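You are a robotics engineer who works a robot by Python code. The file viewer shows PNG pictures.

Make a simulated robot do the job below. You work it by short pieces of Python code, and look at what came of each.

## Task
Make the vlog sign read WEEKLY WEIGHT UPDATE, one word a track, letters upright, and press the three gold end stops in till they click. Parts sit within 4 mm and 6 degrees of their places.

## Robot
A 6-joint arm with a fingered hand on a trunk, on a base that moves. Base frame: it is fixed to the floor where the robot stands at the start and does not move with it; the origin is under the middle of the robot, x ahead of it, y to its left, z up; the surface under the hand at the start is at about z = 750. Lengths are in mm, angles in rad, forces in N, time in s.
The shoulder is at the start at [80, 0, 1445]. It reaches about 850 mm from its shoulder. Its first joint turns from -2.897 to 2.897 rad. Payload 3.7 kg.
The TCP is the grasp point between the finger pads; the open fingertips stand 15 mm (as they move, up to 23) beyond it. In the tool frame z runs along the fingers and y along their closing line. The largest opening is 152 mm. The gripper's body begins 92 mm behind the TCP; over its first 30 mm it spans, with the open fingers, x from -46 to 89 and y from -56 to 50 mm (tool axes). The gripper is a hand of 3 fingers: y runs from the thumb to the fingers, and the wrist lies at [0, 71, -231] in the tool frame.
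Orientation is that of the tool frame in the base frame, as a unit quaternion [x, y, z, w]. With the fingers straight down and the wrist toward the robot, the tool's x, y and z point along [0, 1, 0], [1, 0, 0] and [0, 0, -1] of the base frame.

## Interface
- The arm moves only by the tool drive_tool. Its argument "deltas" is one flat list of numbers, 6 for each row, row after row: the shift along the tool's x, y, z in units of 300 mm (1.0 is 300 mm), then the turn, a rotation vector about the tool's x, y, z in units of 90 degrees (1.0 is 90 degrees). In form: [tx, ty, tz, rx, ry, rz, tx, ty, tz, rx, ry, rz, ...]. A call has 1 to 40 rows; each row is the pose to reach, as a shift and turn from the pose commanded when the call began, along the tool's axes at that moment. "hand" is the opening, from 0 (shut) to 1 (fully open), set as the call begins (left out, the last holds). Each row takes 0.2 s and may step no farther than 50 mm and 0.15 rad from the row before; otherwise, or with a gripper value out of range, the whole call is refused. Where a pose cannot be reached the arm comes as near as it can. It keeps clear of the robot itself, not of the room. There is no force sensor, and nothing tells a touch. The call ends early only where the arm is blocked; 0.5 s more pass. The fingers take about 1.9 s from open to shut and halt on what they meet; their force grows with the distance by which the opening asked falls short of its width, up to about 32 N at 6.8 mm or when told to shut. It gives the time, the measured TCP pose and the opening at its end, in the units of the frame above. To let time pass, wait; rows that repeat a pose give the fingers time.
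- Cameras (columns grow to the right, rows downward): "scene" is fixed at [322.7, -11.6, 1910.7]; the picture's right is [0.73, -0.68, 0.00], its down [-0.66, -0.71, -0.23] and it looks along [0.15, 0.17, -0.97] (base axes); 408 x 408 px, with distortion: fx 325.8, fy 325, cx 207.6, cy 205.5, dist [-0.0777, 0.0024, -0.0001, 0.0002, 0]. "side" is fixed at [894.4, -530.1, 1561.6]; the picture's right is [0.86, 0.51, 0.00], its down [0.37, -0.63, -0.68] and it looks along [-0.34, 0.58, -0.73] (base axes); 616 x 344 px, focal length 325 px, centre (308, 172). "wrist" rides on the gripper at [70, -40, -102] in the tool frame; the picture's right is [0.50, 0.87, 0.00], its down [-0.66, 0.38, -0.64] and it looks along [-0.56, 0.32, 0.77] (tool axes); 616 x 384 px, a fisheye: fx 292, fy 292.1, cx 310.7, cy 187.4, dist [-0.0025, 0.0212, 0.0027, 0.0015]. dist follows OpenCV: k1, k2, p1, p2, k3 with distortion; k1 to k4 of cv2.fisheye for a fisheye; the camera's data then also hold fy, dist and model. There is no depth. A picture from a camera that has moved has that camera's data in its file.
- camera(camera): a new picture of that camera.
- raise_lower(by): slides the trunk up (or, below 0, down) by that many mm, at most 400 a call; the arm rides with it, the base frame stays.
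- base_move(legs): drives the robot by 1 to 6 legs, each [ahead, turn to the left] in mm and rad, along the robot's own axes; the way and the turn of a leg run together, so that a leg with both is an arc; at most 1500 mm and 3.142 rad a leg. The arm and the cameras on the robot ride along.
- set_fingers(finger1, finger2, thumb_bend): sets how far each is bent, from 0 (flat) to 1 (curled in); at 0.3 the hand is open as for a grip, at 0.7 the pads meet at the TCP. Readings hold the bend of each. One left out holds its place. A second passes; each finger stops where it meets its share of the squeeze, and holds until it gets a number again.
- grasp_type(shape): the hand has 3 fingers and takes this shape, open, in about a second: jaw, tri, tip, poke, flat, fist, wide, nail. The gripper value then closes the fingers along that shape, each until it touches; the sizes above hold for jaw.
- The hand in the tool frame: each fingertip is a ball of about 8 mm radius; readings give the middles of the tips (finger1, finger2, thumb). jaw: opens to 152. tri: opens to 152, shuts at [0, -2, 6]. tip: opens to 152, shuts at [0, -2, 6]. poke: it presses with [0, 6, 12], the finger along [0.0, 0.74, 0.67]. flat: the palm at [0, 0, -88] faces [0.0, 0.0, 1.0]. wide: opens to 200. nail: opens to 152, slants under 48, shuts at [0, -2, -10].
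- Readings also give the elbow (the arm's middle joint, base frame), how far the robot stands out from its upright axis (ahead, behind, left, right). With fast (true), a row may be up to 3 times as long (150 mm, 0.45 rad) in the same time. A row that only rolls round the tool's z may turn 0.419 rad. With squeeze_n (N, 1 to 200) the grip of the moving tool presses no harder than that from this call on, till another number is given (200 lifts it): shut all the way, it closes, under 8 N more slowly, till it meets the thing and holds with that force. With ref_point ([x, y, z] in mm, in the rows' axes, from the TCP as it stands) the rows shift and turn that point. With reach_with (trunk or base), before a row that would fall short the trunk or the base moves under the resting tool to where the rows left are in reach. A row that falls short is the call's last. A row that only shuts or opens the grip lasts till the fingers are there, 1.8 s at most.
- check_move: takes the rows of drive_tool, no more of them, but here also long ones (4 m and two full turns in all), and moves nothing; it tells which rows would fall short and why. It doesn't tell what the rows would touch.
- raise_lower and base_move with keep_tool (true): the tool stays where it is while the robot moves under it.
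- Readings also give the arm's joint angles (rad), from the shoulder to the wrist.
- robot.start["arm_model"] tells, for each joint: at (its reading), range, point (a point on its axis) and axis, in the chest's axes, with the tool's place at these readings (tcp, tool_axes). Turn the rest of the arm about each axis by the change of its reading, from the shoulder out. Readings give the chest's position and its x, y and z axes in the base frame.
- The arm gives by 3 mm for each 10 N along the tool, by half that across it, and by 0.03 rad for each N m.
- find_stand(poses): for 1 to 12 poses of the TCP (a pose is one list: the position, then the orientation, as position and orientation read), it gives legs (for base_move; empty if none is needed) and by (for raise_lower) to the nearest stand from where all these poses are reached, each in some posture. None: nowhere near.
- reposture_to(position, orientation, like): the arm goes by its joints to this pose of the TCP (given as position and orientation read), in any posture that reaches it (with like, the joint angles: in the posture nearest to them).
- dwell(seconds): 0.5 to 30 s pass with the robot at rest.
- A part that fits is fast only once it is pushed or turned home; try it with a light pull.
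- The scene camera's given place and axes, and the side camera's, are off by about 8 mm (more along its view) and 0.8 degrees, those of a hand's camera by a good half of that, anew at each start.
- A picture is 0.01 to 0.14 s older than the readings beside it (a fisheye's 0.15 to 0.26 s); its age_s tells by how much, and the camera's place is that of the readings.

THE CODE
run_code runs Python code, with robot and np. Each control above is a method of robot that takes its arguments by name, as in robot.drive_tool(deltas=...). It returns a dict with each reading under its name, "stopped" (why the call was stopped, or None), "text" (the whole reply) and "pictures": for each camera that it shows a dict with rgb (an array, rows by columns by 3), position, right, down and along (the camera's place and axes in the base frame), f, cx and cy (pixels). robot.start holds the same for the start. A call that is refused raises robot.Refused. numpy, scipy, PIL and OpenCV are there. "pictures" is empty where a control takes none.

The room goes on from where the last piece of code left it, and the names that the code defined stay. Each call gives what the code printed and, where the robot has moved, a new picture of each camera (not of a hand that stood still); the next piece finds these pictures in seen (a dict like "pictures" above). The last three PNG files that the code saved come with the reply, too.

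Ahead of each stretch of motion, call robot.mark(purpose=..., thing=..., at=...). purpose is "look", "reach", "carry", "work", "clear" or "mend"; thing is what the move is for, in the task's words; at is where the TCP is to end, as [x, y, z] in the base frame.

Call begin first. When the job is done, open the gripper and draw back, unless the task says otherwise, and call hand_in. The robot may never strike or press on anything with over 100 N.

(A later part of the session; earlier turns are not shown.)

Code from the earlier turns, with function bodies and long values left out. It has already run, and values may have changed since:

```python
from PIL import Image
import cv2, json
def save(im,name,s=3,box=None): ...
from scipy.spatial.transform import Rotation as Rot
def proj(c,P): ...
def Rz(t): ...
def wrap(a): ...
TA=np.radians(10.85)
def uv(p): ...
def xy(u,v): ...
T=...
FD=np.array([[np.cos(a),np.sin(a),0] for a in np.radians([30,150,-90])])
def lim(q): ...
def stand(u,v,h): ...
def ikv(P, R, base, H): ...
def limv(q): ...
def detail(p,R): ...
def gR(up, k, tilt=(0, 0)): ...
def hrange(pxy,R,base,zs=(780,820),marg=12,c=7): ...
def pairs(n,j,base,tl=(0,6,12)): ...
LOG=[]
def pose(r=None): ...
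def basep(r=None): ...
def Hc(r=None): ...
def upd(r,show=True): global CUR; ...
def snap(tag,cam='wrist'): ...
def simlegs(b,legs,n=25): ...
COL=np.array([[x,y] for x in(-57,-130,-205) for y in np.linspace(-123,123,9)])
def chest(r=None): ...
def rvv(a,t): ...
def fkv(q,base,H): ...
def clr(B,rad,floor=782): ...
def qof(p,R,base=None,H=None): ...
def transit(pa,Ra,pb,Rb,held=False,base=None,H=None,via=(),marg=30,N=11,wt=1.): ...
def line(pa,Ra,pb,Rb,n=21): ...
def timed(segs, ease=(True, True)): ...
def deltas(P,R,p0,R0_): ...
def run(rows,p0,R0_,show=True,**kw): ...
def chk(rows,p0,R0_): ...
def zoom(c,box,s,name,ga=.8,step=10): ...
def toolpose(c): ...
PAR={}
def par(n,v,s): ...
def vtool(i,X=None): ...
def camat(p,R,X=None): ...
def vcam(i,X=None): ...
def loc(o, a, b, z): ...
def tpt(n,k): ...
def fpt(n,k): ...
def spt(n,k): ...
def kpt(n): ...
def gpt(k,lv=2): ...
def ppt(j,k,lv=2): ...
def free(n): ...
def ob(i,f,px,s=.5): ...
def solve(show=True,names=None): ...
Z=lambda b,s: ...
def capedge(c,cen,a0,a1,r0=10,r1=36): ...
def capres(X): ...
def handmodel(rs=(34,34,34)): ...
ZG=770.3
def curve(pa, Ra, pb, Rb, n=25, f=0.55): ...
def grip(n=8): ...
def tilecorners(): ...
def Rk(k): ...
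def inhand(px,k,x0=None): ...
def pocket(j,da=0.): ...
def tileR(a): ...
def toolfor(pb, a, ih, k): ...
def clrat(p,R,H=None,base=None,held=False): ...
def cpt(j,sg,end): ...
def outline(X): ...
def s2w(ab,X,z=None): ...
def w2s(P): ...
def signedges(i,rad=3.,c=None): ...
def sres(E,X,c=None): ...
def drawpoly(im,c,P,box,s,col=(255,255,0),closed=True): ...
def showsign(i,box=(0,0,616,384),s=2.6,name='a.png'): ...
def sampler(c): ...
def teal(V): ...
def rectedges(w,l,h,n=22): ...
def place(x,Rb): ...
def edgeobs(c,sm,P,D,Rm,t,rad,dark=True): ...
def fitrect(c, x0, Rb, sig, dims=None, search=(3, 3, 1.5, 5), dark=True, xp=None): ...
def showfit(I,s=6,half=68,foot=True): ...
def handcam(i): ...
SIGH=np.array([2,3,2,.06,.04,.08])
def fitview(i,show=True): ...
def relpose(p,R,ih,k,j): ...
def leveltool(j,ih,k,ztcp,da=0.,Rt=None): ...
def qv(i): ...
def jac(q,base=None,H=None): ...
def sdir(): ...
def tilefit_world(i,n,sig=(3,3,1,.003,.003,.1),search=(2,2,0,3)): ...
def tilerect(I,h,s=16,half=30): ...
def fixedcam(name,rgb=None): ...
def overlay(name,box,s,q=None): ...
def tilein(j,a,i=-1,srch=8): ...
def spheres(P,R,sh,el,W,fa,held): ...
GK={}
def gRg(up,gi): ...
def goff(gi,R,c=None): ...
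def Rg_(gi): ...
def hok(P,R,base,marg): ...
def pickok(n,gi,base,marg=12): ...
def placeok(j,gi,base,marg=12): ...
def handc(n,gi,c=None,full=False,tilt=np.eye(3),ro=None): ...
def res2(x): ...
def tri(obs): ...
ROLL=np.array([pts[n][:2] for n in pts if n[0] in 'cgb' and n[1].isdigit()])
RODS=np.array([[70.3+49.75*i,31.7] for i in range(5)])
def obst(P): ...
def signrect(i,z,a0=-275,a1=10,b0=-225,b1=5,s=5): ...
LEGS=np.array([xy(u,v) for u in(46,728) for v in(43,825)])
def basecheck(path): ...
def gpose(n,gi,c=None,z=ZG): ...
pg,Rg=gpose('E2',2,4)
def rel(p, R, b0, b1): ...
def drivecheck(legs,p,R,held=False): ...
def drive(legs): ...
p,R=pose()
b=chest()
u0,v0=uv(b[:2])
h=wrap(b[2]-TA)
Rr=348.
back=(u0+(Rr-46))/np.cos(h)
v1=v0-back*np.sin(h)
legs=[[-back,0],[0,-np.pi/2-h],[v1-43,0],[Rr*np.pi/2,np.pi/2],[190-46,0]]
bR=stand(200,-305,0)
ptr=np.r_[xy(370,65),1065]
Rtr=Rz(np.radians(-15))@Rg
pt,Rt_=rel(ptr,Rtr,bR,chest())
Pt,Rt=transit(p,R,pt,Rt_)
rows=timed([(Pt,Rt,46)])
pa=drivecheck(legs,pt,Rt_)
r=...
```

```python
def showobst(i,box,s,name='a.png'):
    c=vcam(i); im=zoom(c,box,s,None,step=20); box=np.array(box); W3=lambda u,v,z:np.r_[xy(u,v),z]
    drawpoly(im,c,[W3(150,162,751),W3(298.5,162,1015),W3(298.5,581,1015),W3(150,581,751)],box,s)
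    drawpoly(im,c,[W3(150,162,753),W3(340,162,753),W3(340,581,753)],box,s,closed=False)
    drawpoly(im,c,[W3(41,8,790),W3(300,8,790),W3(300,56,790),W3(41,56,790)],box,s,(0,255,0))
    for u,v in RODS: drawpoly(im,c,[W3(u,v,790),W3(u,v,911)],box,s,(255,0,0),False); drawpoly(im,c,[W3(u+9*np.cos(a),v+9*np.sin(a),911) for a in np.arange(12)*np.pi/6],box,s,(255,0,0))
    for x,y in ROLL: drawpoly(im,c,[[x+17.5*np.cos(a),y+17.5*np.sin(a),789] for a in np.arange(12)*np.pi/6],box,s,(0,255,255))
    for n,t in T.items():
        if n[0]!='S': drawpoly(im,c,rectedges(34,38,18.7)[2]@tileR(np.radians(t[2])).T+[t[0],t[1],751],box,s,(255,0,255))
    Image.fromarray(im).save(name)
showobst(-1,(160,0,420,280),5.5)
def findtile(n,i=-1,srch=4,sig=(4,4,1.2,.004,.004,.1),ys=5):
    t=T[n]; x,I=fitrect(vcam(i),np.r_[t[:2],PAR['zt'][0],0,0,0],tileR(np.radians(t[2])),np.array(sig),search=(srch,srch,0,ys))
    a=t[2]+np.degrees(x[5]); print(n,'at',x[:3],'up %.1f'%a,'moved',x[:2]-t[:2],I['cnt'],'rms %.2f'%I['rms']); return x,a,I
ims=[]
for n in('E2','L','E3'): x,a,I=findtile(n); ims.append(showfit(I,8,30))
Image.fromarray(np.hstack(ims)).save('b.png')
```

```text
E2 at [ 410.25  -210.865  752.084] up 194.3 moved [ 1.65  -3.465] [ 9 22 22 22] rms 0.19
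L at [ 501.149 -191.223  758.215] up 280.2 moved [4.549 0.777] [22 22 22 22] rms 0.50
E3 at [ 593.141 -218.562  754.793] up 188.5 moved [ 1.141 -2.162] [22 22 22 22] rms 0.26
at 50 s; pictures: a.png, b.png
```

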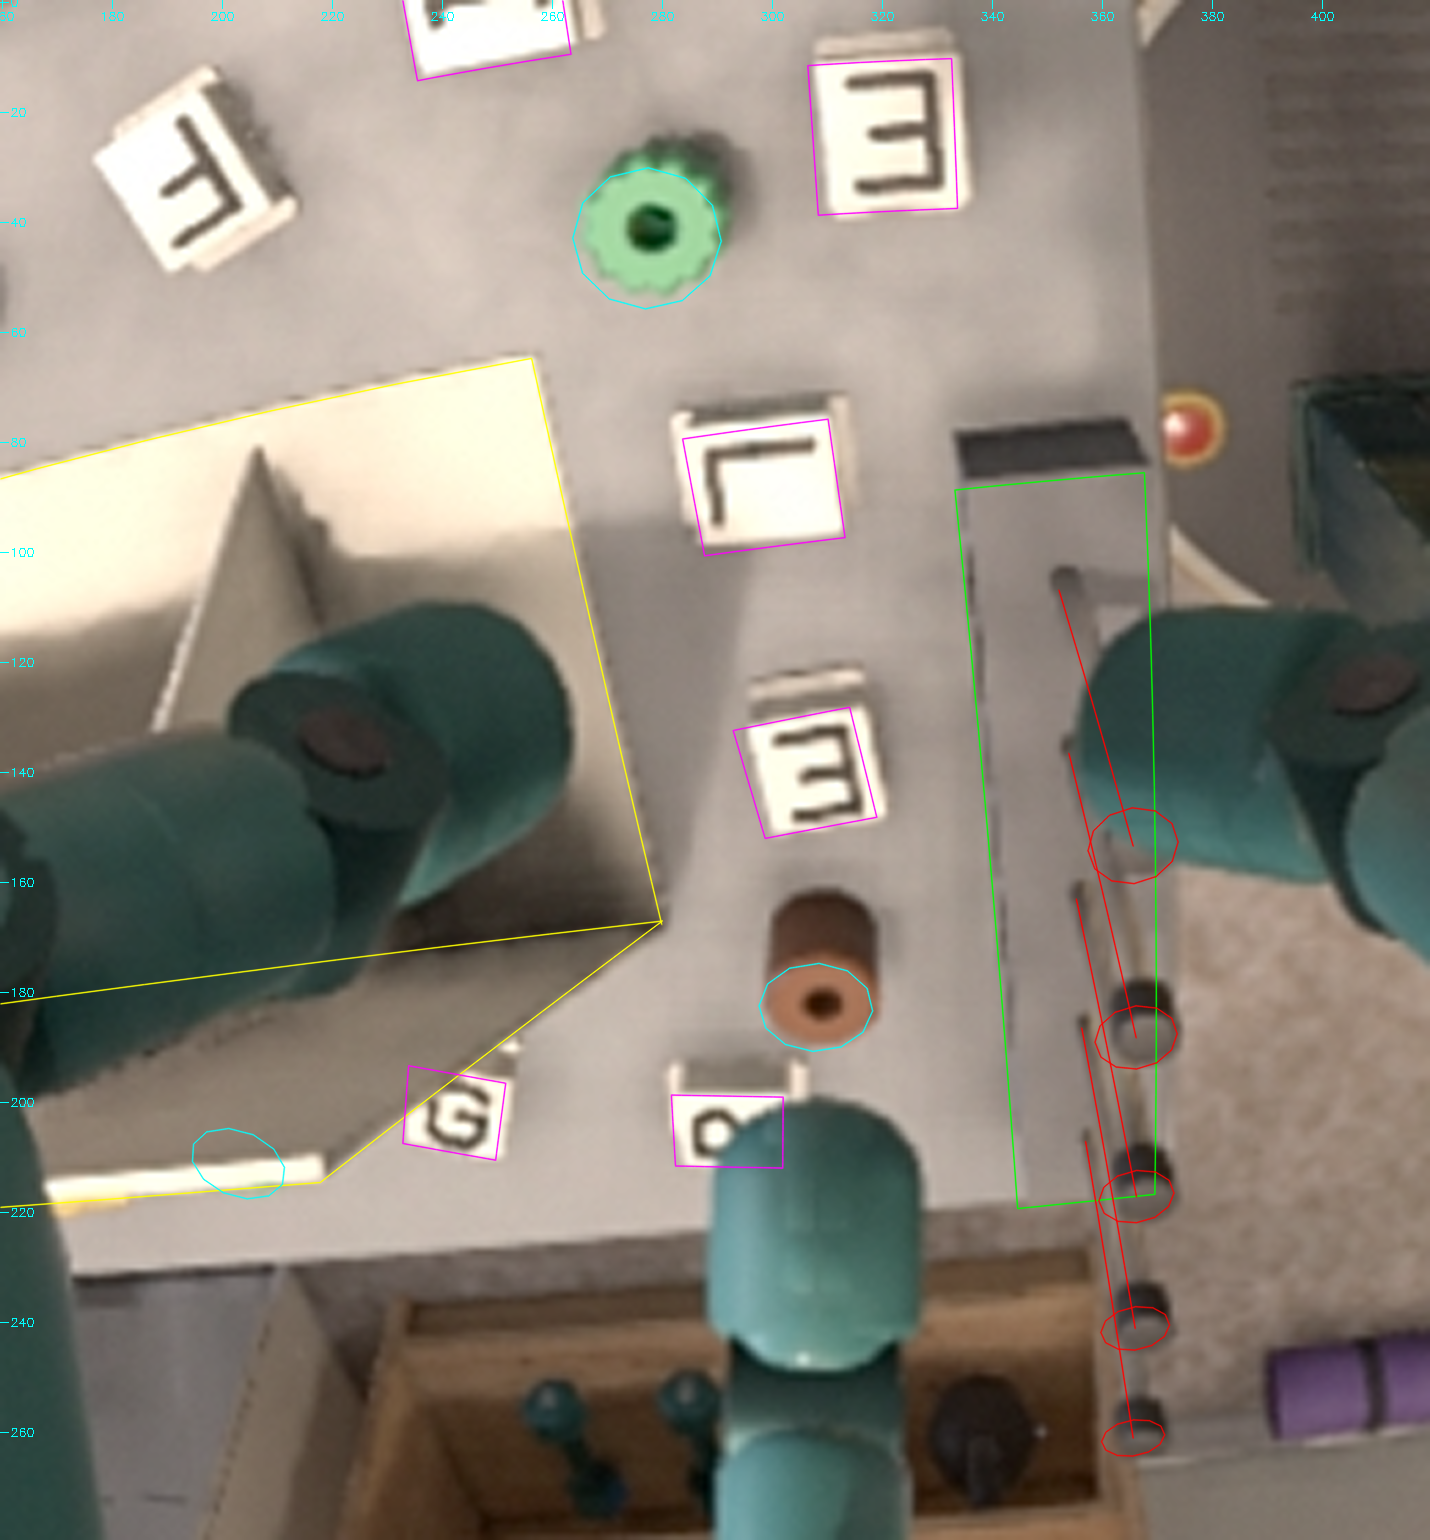

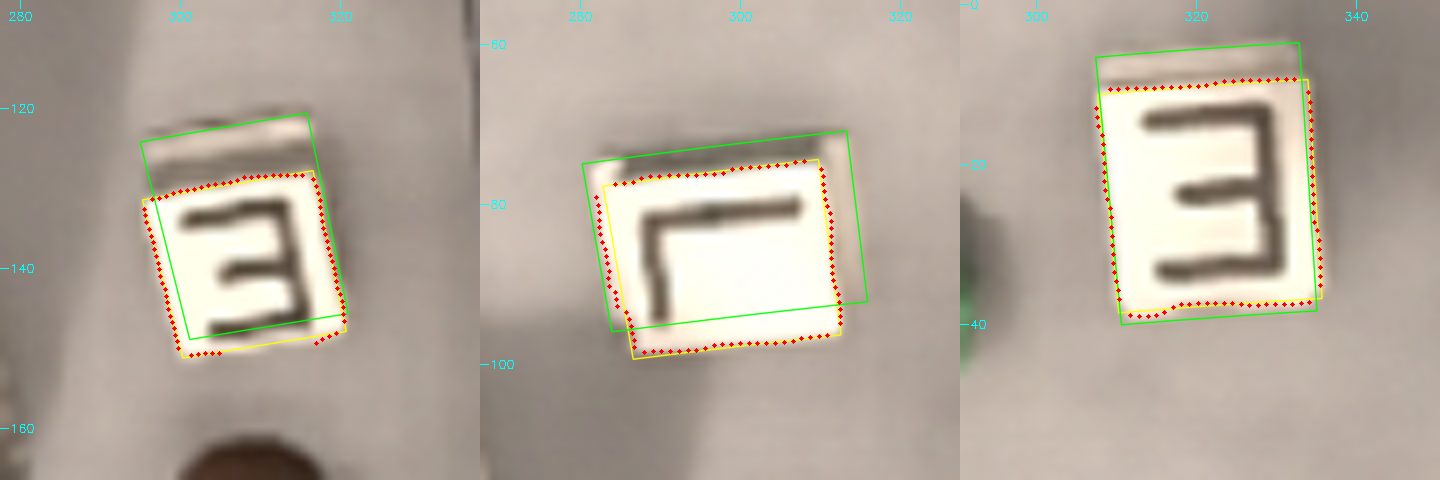

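```python
T['E2']=(409.5,-209.3,195); HS,HN=handmodel((32.5,32.5,32.5))
pg,Rg=gpose('E2',2,4); print(uv(pg))
def hclr(p,R):
    B=HS[:,:3]@R.T+p; D=obst(B); return min((v-HS[:,3]).min() for v in D.values())
def best_at(u,z):
    o=[]
    for v in np.arange(94,114,1.):
        for ya in(0,5,10,15,20,25):
            o.append((hclr(np.r_[xy(u,v),z],Rz(np.radians(ya))@Rg)-ya*.03,v,ya))
    return max(o)
for u,z in[(360,900),(330,870),(300,850),(275,835),(250,820),(235,812),(222,805),(212,800),(208,790)]:
    c_,v,ya=best_at(u,z); print(u,z,'v',v,'yaw',ya,'%.1f'%c_,detail(np.r_[xy(u,v),z],Rz(np.radians(ya))@Rg), qof(np.r_[xy(u,v),z],Rz(np.radians(ya))@Rg)[6].round(2))
```

```text
[206.122 103.889]
360 900 v 94.0 yaw 20 41.5  3.01
330 870 v 94.0 yaw 5 27.8  -2.76
300 850 v 94.0 yaw 0 21.0 card:21(body-128) -2.49
275 835 v 94.0 yaw 5 18.3 card:18(body-128) rods:19(body-104) -2.49
250 820 v 99.0 yaw 10 13.3 card:14(body-104) rods:14(body-104) block:22(f0_5) -2.49
235 812 v 101.0 yaw 10 10.9 card:12(f2_-76) rods:11(f0_-44) block:18(f0_5) -2.4
222 805 v 104.0 yaw 0 10.5 card:11(f2_-76) rods:11(f0_-44) block:13(f0_5) -2.08
212 800 v 102.0 yaw 0 9.6 card:10(f2_-76) rods:12(body-104) block:10(f0_5) roll:16(f1_-5) -2.03
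208 790 v 105.0 yaw 0 7.3 card:7(f2_-76) rods:15(body-104) block:8(f0_-5) roll:7(f1_-5) -1.97
at 50 s; pictures: none, as the robot has not moved
```

```python
def spline(ws,n=81):
    P=np.array([w[0] for w in ws]); Rr=Rot.from_matrix([w[1] for w in ws]); d=np.linalg.norm(np.diff(P,axis=0),axis=1)+(Rr[:-1].inv()*Rr[1:]).magnitude()*100; s=np.r_[0,np.cumsum(d)]; t=np.linspace(0,s[-1],n)
    from scipy.interpolate import PchipInterpolator as PI
    rvs=(Rr[0].inv()*Rr).as_rotvec(); return PI(s,P)(t),(Rr[0]*Rot.from_rotvec(PI(s,rvs)(t))).as_matrix()
def pathcheck(P,R,held=False,floor=0):
    q,ok,sh,el,W,fa=ikv(P,R,chest(),np.full(len(P),Hc())); c=clr(*spheres(P,R,sh,el,W,fa,held),floor).min(1); k=max(1,len(P)//10)
    print('clear',c[::k].round(0),'min %.1f'%c.min(),'lim %.2f'%limv(q).min(),'q3 min %.2f'%q[:,3].min(),'reach',ok.all())
def hold(rows,n=1): return np.vstack([rows[0]]+[rows[0][-1:]]*n),np.concatenate([rows[1]]+[rows[1][-1:]]*n)
Wp=lambda u,v,z,ya,R_=None:(np.r_[xy(u,v),z],Rz(np.radians(ya))@(Rg if R_ is None else R_))
p,R=toolpose(LOG[-1])
P_,R_=spline([(p,R),Wp(366,78,965,-8),Wp(335,92,882,0),Wp(285,95,841,5),Wp(250,99,820,8)]); pathcheck(P_,R_)
rows=hold(timed([(P_[:50],R_[:50],40),(P_[49:],R_[49:],18)])); print(len(rows[0]))
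r=run(rows,p,R); snap('E2near'); print('err',toolpose(LOG[-1])[0]-P_[-1])
showobst(-1,(100,0,500,384),4); x,a,I=findtile('E2'); Image.fromarray(showfit(I,8,60)).save('b.png')
```

```text
clear [85. 76. 71. 68. 60. 43. 32. 26. 20. 17. 14.] min 13.1 lim 0.25 q3 min 1.22 reach True
14
t 53.5 stop None p [ 448.3 -205.8  819.5] yaw 262.78 tilt 0.11 grip 49.7 H 1474.1 q [-1.71   0.138  0.     1.218 -0.443 -0.766 -2.431]
err [-1.245  0.907 -0.159]
E2 at [ 407.091 -210.807  749.851] up 193.4 moved [-2.409 -1.507] [ 7 22  9 17] rms 0.19
at 54 s; pictures: scene, wrist, side, a.png, b.png
```

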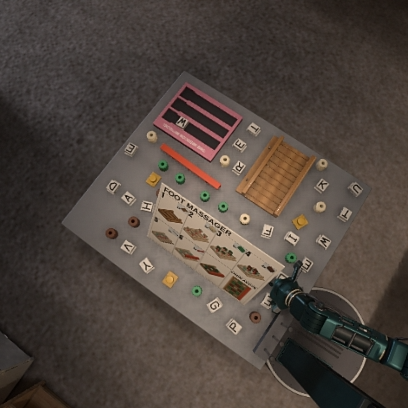

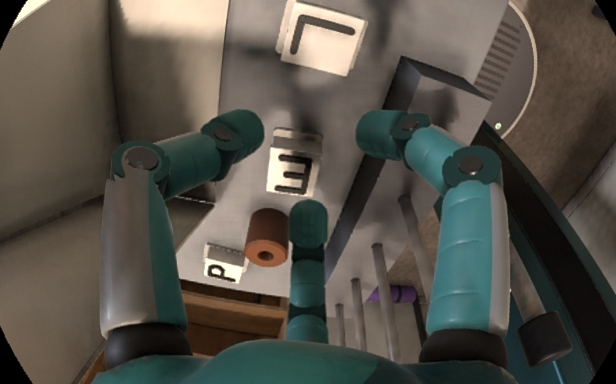

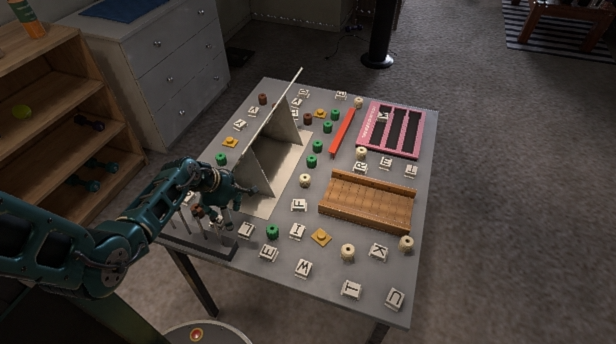

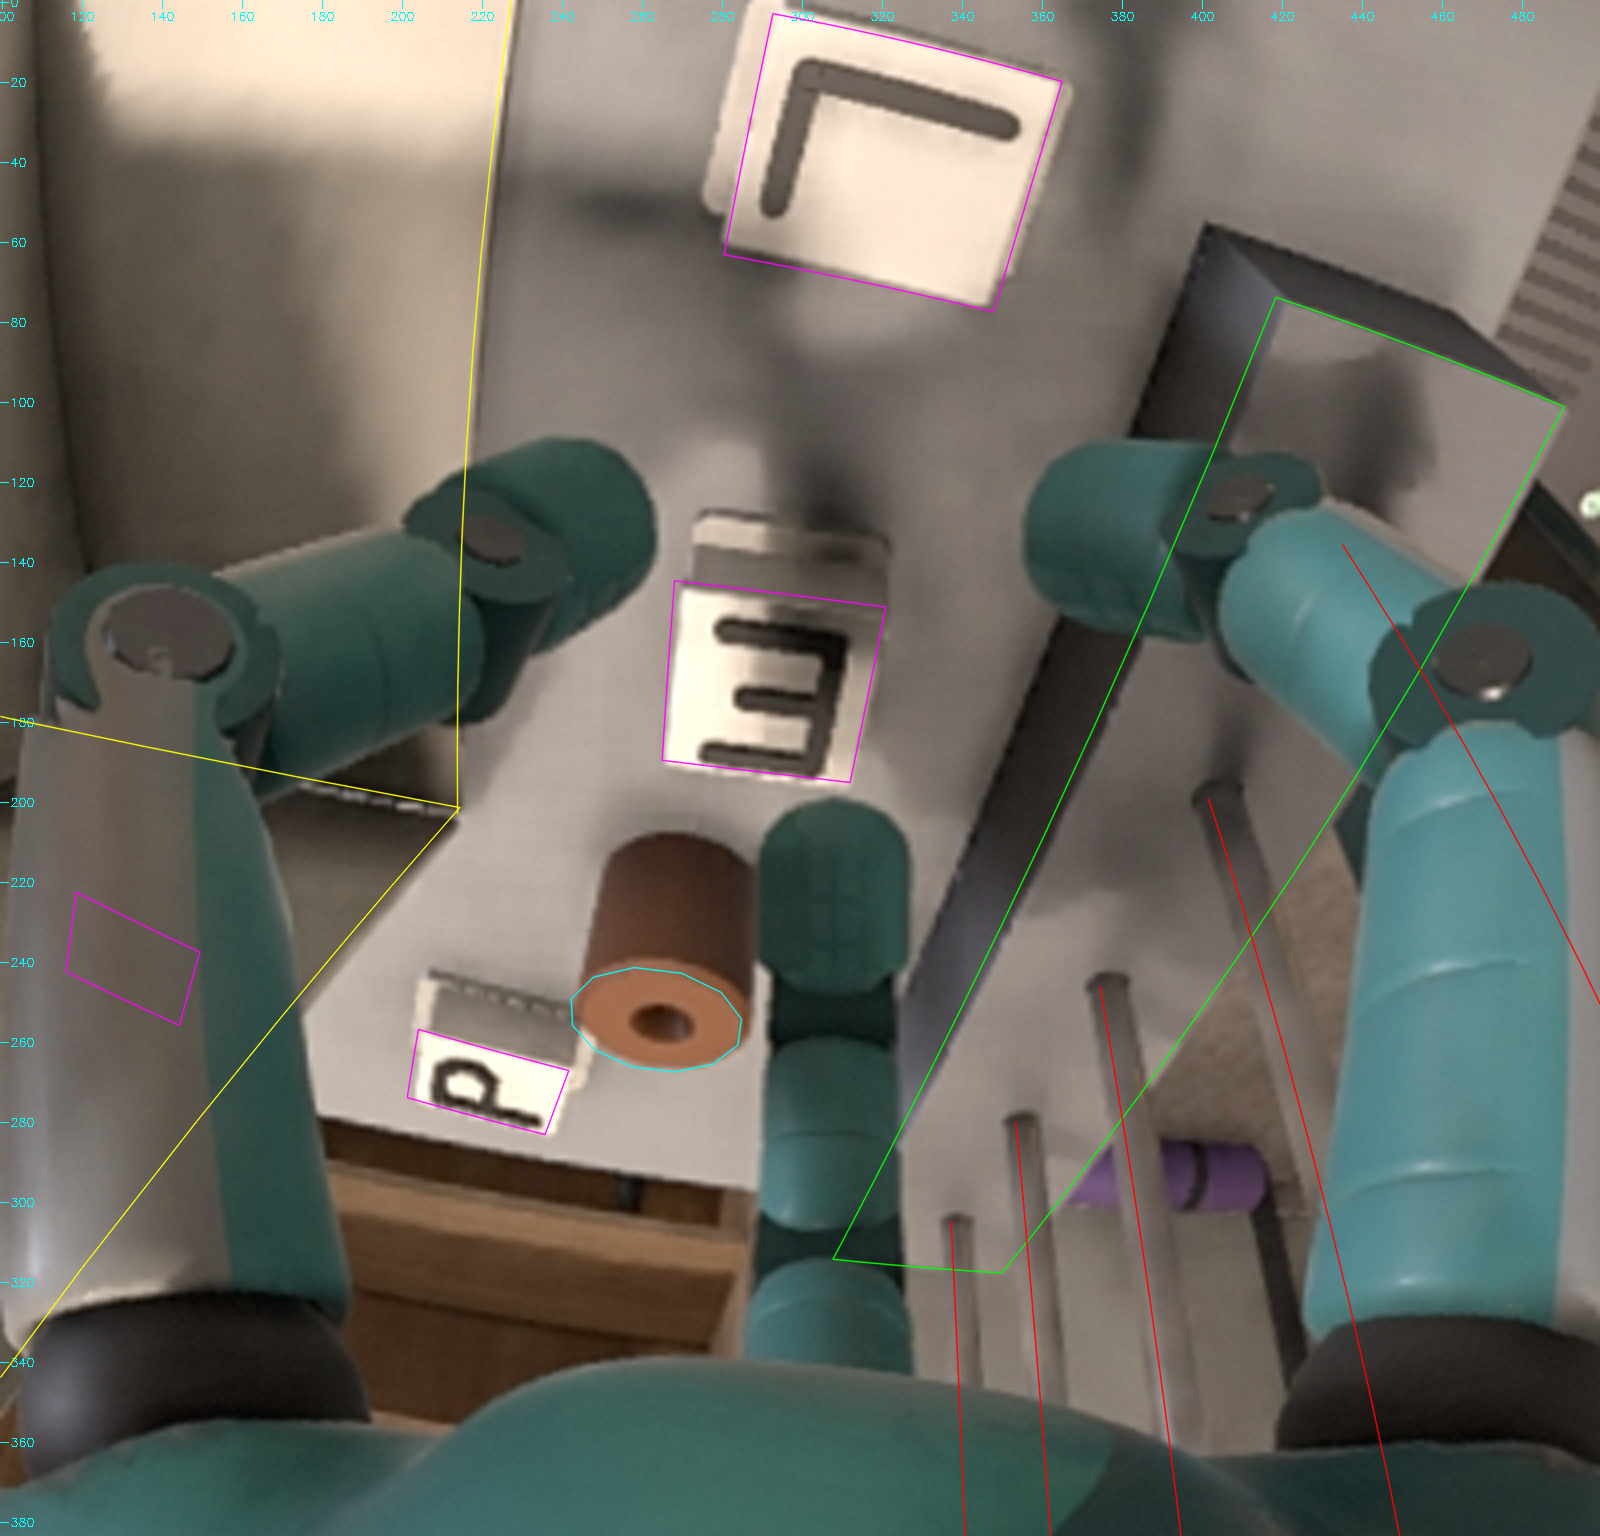

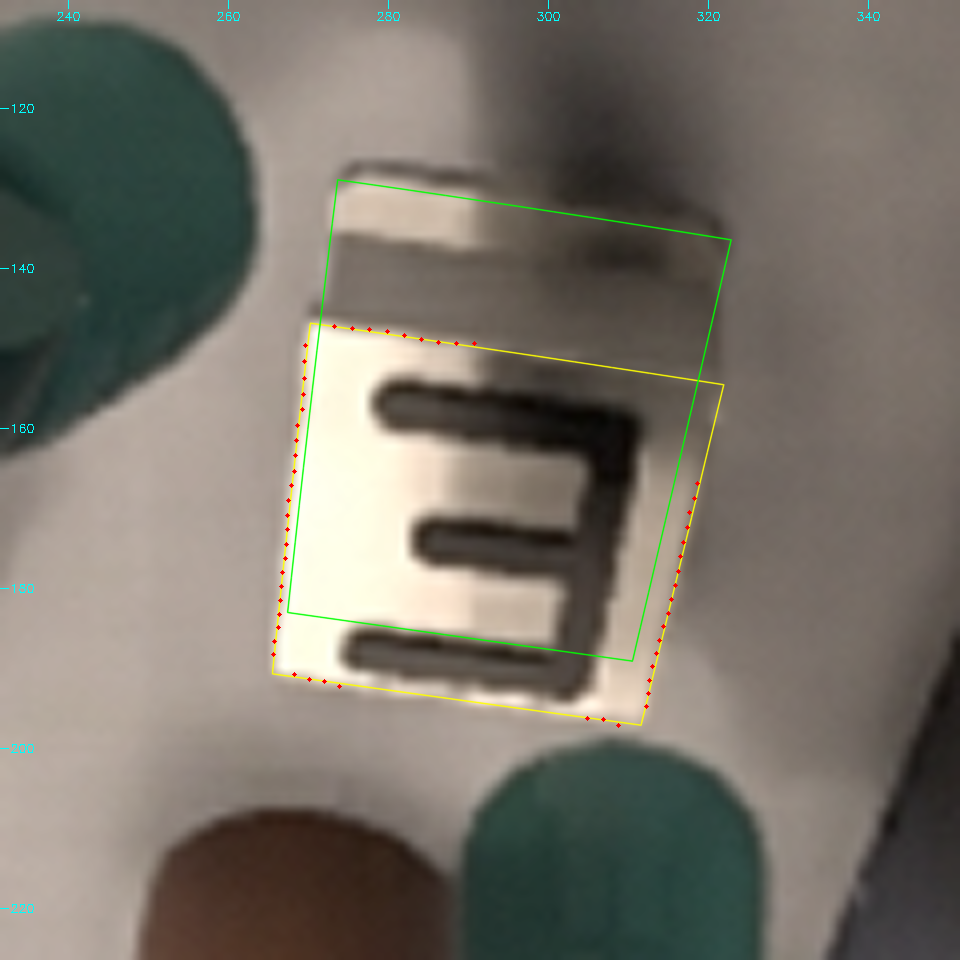

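```python
T['E2']=(407.6,-210.7,193.6); ROLL[np.argmin(np.linalg.norm(ROLL-[337,-214],axis=1))]=[337.6,-215]
HS,HN=handmodel((32.5,27,32.5)); pg,Rg=gpose('E2',2,4,769.5); u_,v_=uv(pg); print(u_,v_,detail(pg,Rg))
p,R=toolpose(LOG[-1])
P_,R_=spline([(p,R),Wp(232,100.5,809,7),Wp(u_+8,v_-.5,796,2),Wp(u_+.5,v_,784,0),(pg,Rg)]); pathcheck(P_,R_)
r=upd(robot.set_fingers(finger2=.6)); print(r['fingertips'])
rows=hold(timed([(P_,R_,11)])); print(len(rows[0]))
r=run(rows,p,R); snap('E2down'); print('err',toolpose(LOG[-1])[0]-pg,r['fingertips'])
def ihguess(gi,c=7): return np.r_[-FD[GK[gi][0]]*c+[0,0,19.5],0,0,0]
x,I=fitrect(handcam(-1),ihguess(2,4),Rg_(2),np.array([3,3,2,.01,.01,.08])); print(x[:3],np.degrees(x[3:]),ihguess(2,4)[:3]); Image.fromarray(showfit(I,5,110)).save('a.png')
```

```text
203.98660935806987 102.96892318256671 card:12(body-104) rods:11(f0_-44) block:0(f0_-30) roll:1(f1_-30)
clear [13. 10.  8.  7.  8. 10. 10.  7.  5.  3.  0.] min 0.2 lim 0.57 q3 min 0.73 reach True
t 54.4 stop None p [ 448.2 -205.7  819.7] yaw 262.78 tilt 0.23 grip 41.6 H 1474.1 q [-1.71   0.138  0.     1.218 -0.443 -0.764 -2.431]
[[28.9, 15.7, 6.0], [-22.3, 13.9, 6.2], [-0.5, -33.3, 6.1]]
8
t 56.2 stop None p [ 404.  -209.   770.3] yaw 254.37 tilt 0.51 grip 39.5 H 1474.7 q [-1.868  0.326  0.     0.717 -0.819 -0.682 -1.799]
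err [-0.282  2.823  0.244] [[25.9, 14.5, 6.3], [-23.2, 12.8, 5.8], [-0.5, -33.3, 6.1]]
[ 3.324  0.028 22.635] [-0.087 -0.428 -0.665] [ 3.464 -2.    19.5  ]
at 56 s; pictures: scene, wrist, side, a.png
```

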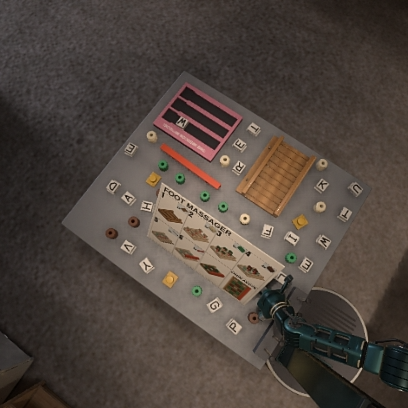

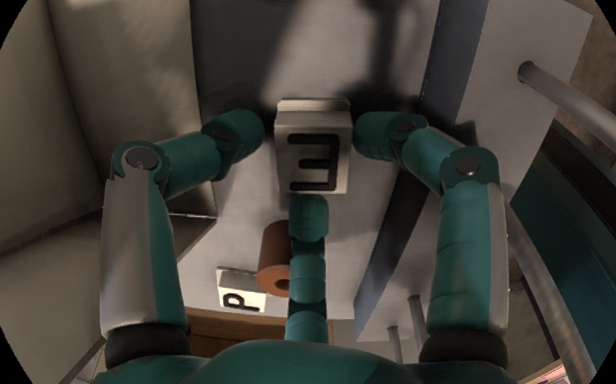

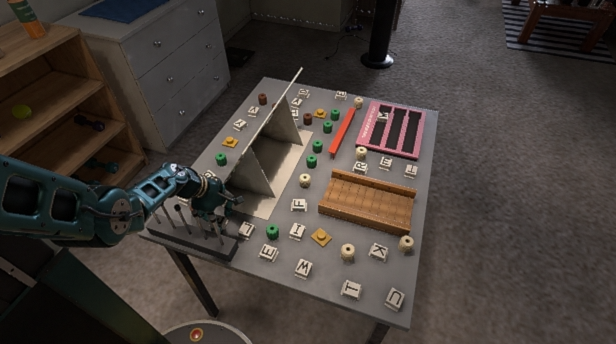

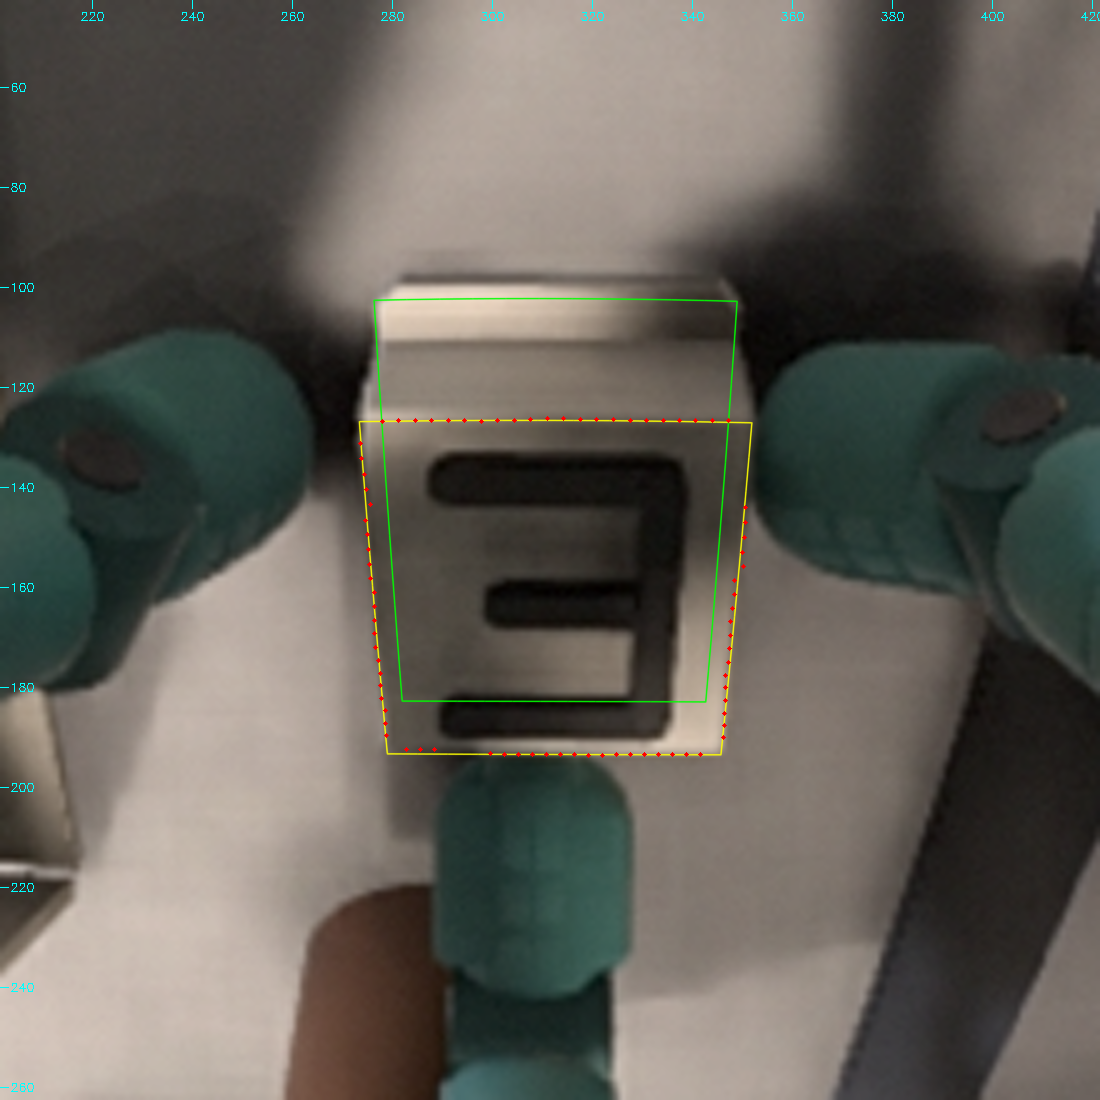

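```python
c=handcam(-1); ims=[]
for zz in(19.8,22.6):
    x,I=fitrect(c,np.r_[4.5-(zz-19.8)*.4,-.8+(zz-19.8)*.3,zz,0,0,0],Rg_(2),np.array([3,3,.01,.01,.01,.08]),search=(2,2,0,2)); print(x[:3],np.degrees(x[3:]),I['rms'])
    box=np.array([262,90,362,202]); im=zoom(c,box,8,None,.6); Rm,t=place(x,Rg_(2))
    for w_,l_,h,col in[(34,48,0,(0,255,255)),(34,48,3.8,(0,255,0)),(34,38,3.8,(255,0,0))]:
        for q in proj(c,rectedges(w_,l_,h,7)[0][14:21]@Rm.T+t): cv2.circle(im,tuple(int(v) for v in(q-box[:2]+.5)*8),2,col,-1)
    for q in proj(c,rectedges(33.9,37.8,18.7,7)[0]@Rm.T+t): cv2.circle(im,tuple(int(v) for v in(q-box[:2]+.5)*8),2,(255,255,0),-1)
    ims.append(im)
Image.fromarray(np.hstack(ims)).save('a.png'); showobst(-1,(100,0,616,384),3,'b.png')
```

```text
[ 5.284 -1.401 19.801] [2.307 0.199 0.164] 0.4437887449896232
[ 3.325  0.008 22.6  ] [-0.034 -0.479 -0.66 ] 0.2687031235718637
at 56 s; pictures: a.png, b.png
```

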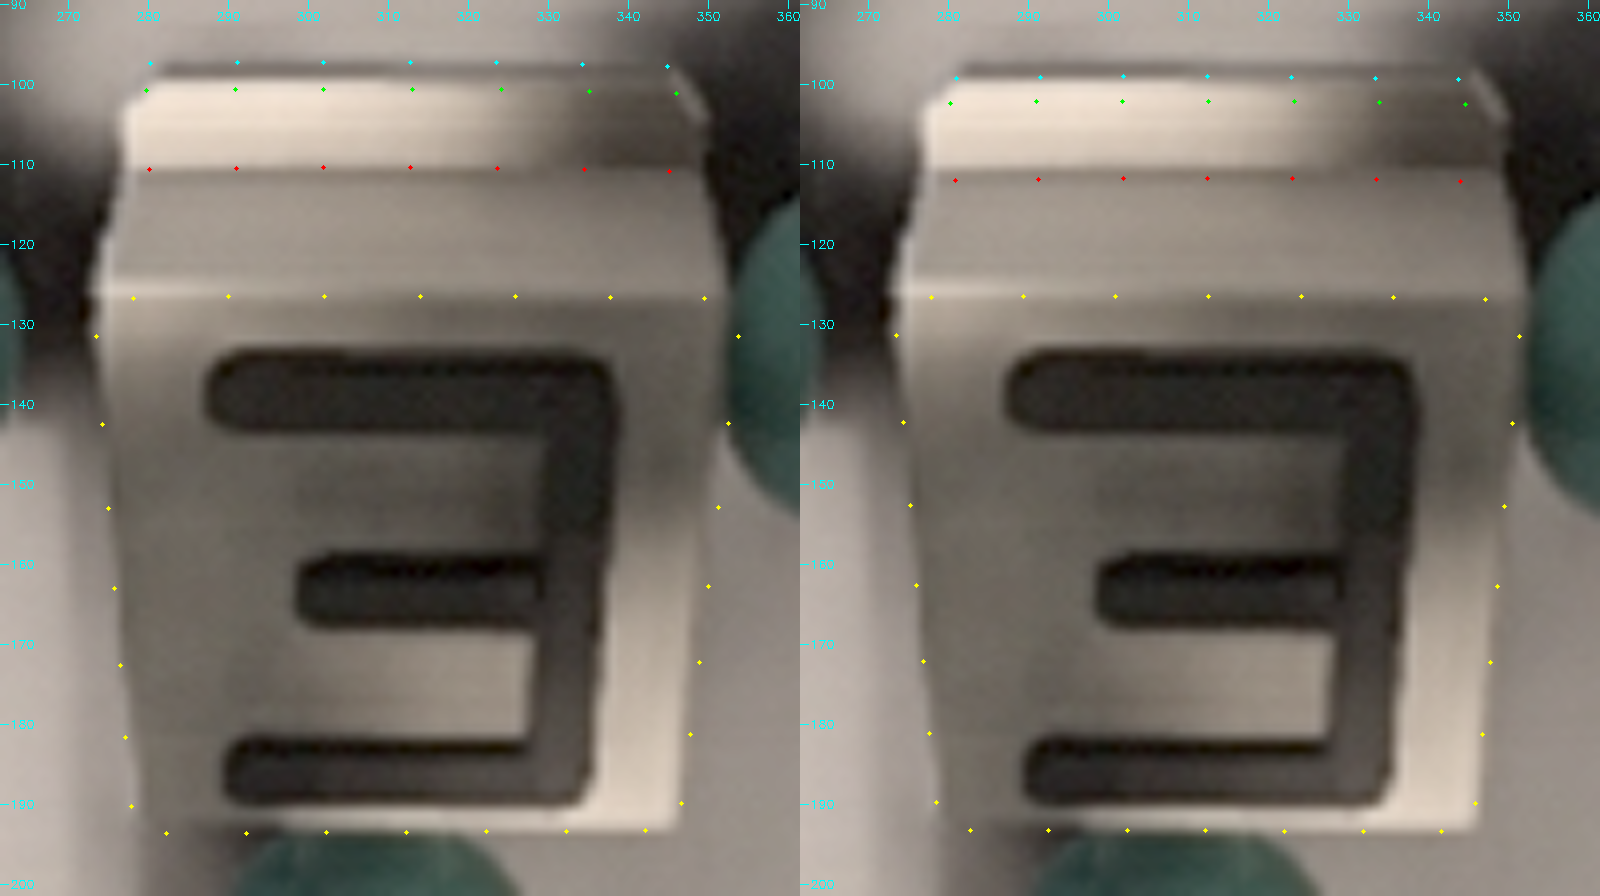

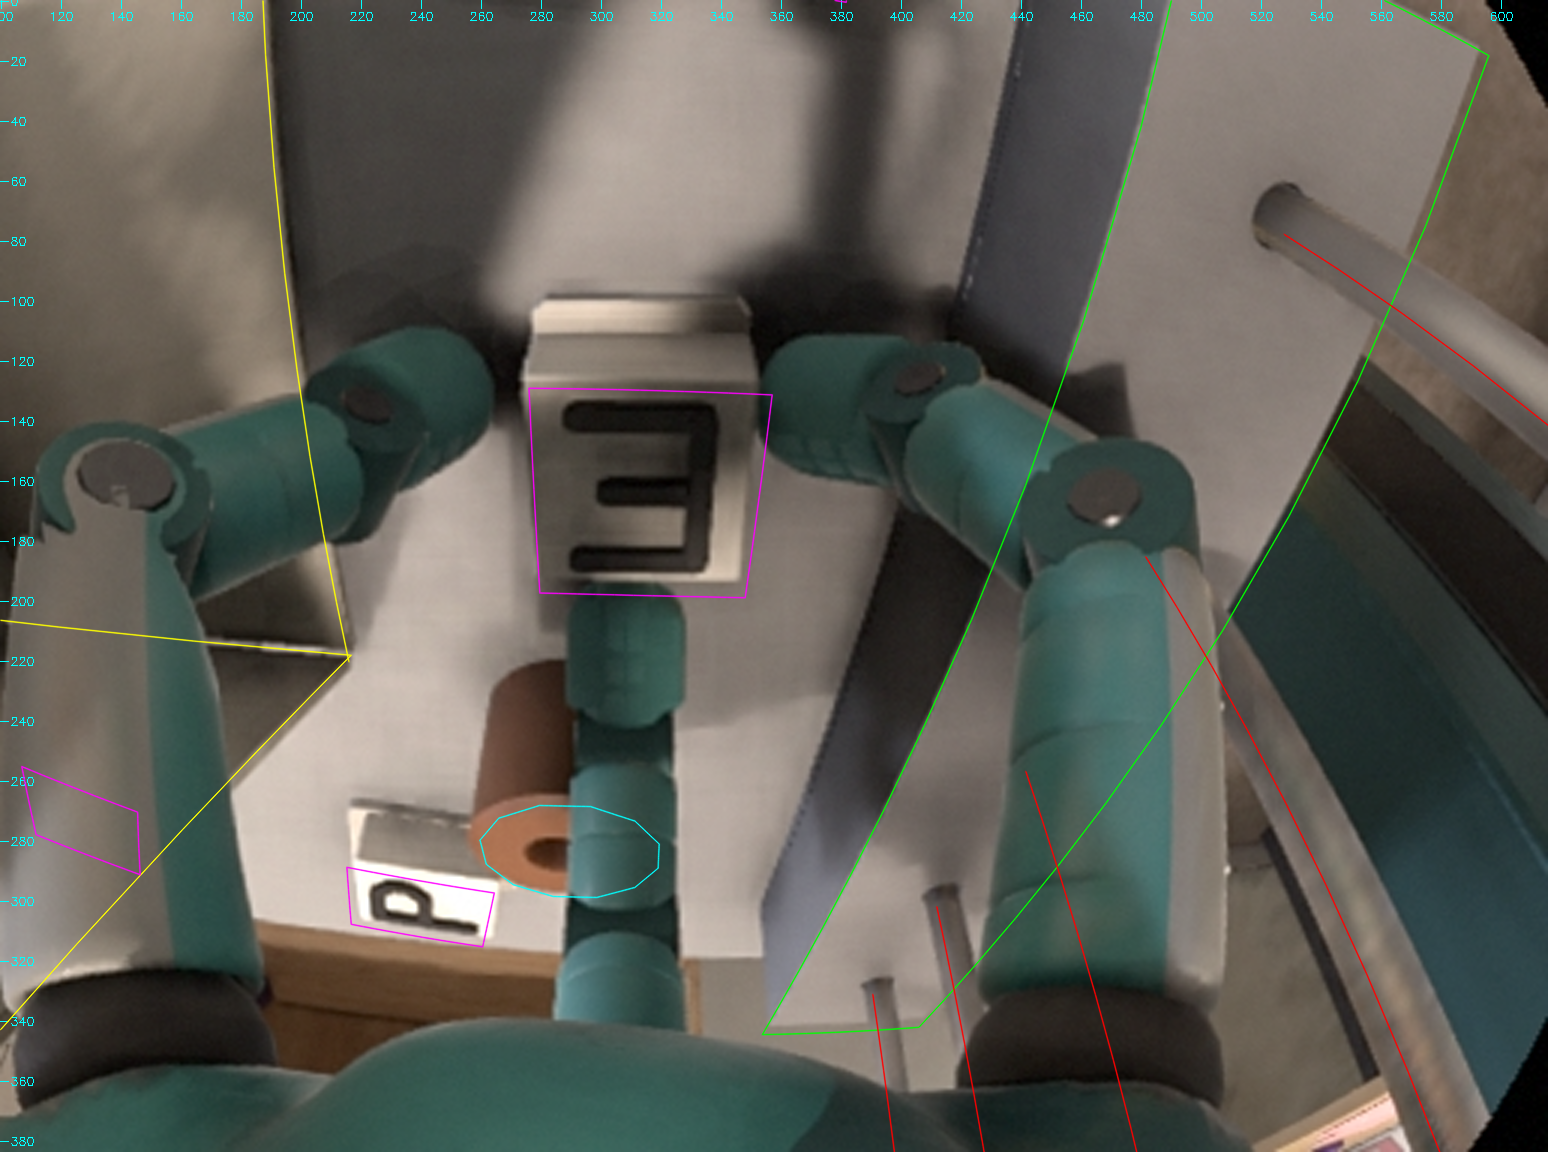

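```python
r=upd(robot.drive_tool(deltas=[0]*12,hand=0,squeeze_n=8)); print(r['fingertips'],r['bend']); snap('E2grip')
x,I=fitrect(handcam(-1),np.r_[6,-2.5,20.5,0,0,0],Rg_(2),SIGH*1.3); print(x[:3],np.degrees(x[3:]),I['cnt'],I['rms']); Image.fromarray(showfit(I,7,80)).save('a.png')
```

```text
t 57.3 stop None p [ 405.1 -211.7  769.2] yaw 254.02 tilt 0.26 grip 37.0 H 1474.5 q [-1.866  0.323  0.     0.721 -0.819 -0.684 -1.796]
[[21.9, 13.1, 4.5], [-14.6, 9.0, 4.4], [0.0, -27.1, 5.1]] [0.61, 0.66, 0.59]
[ 6.247 -3.23  18.079] [-2.635  2.409  0.163] [ 6 15 22 15] 0.45473131420246404
at 57 s; pictures: scene, wrist, side, a.png
```

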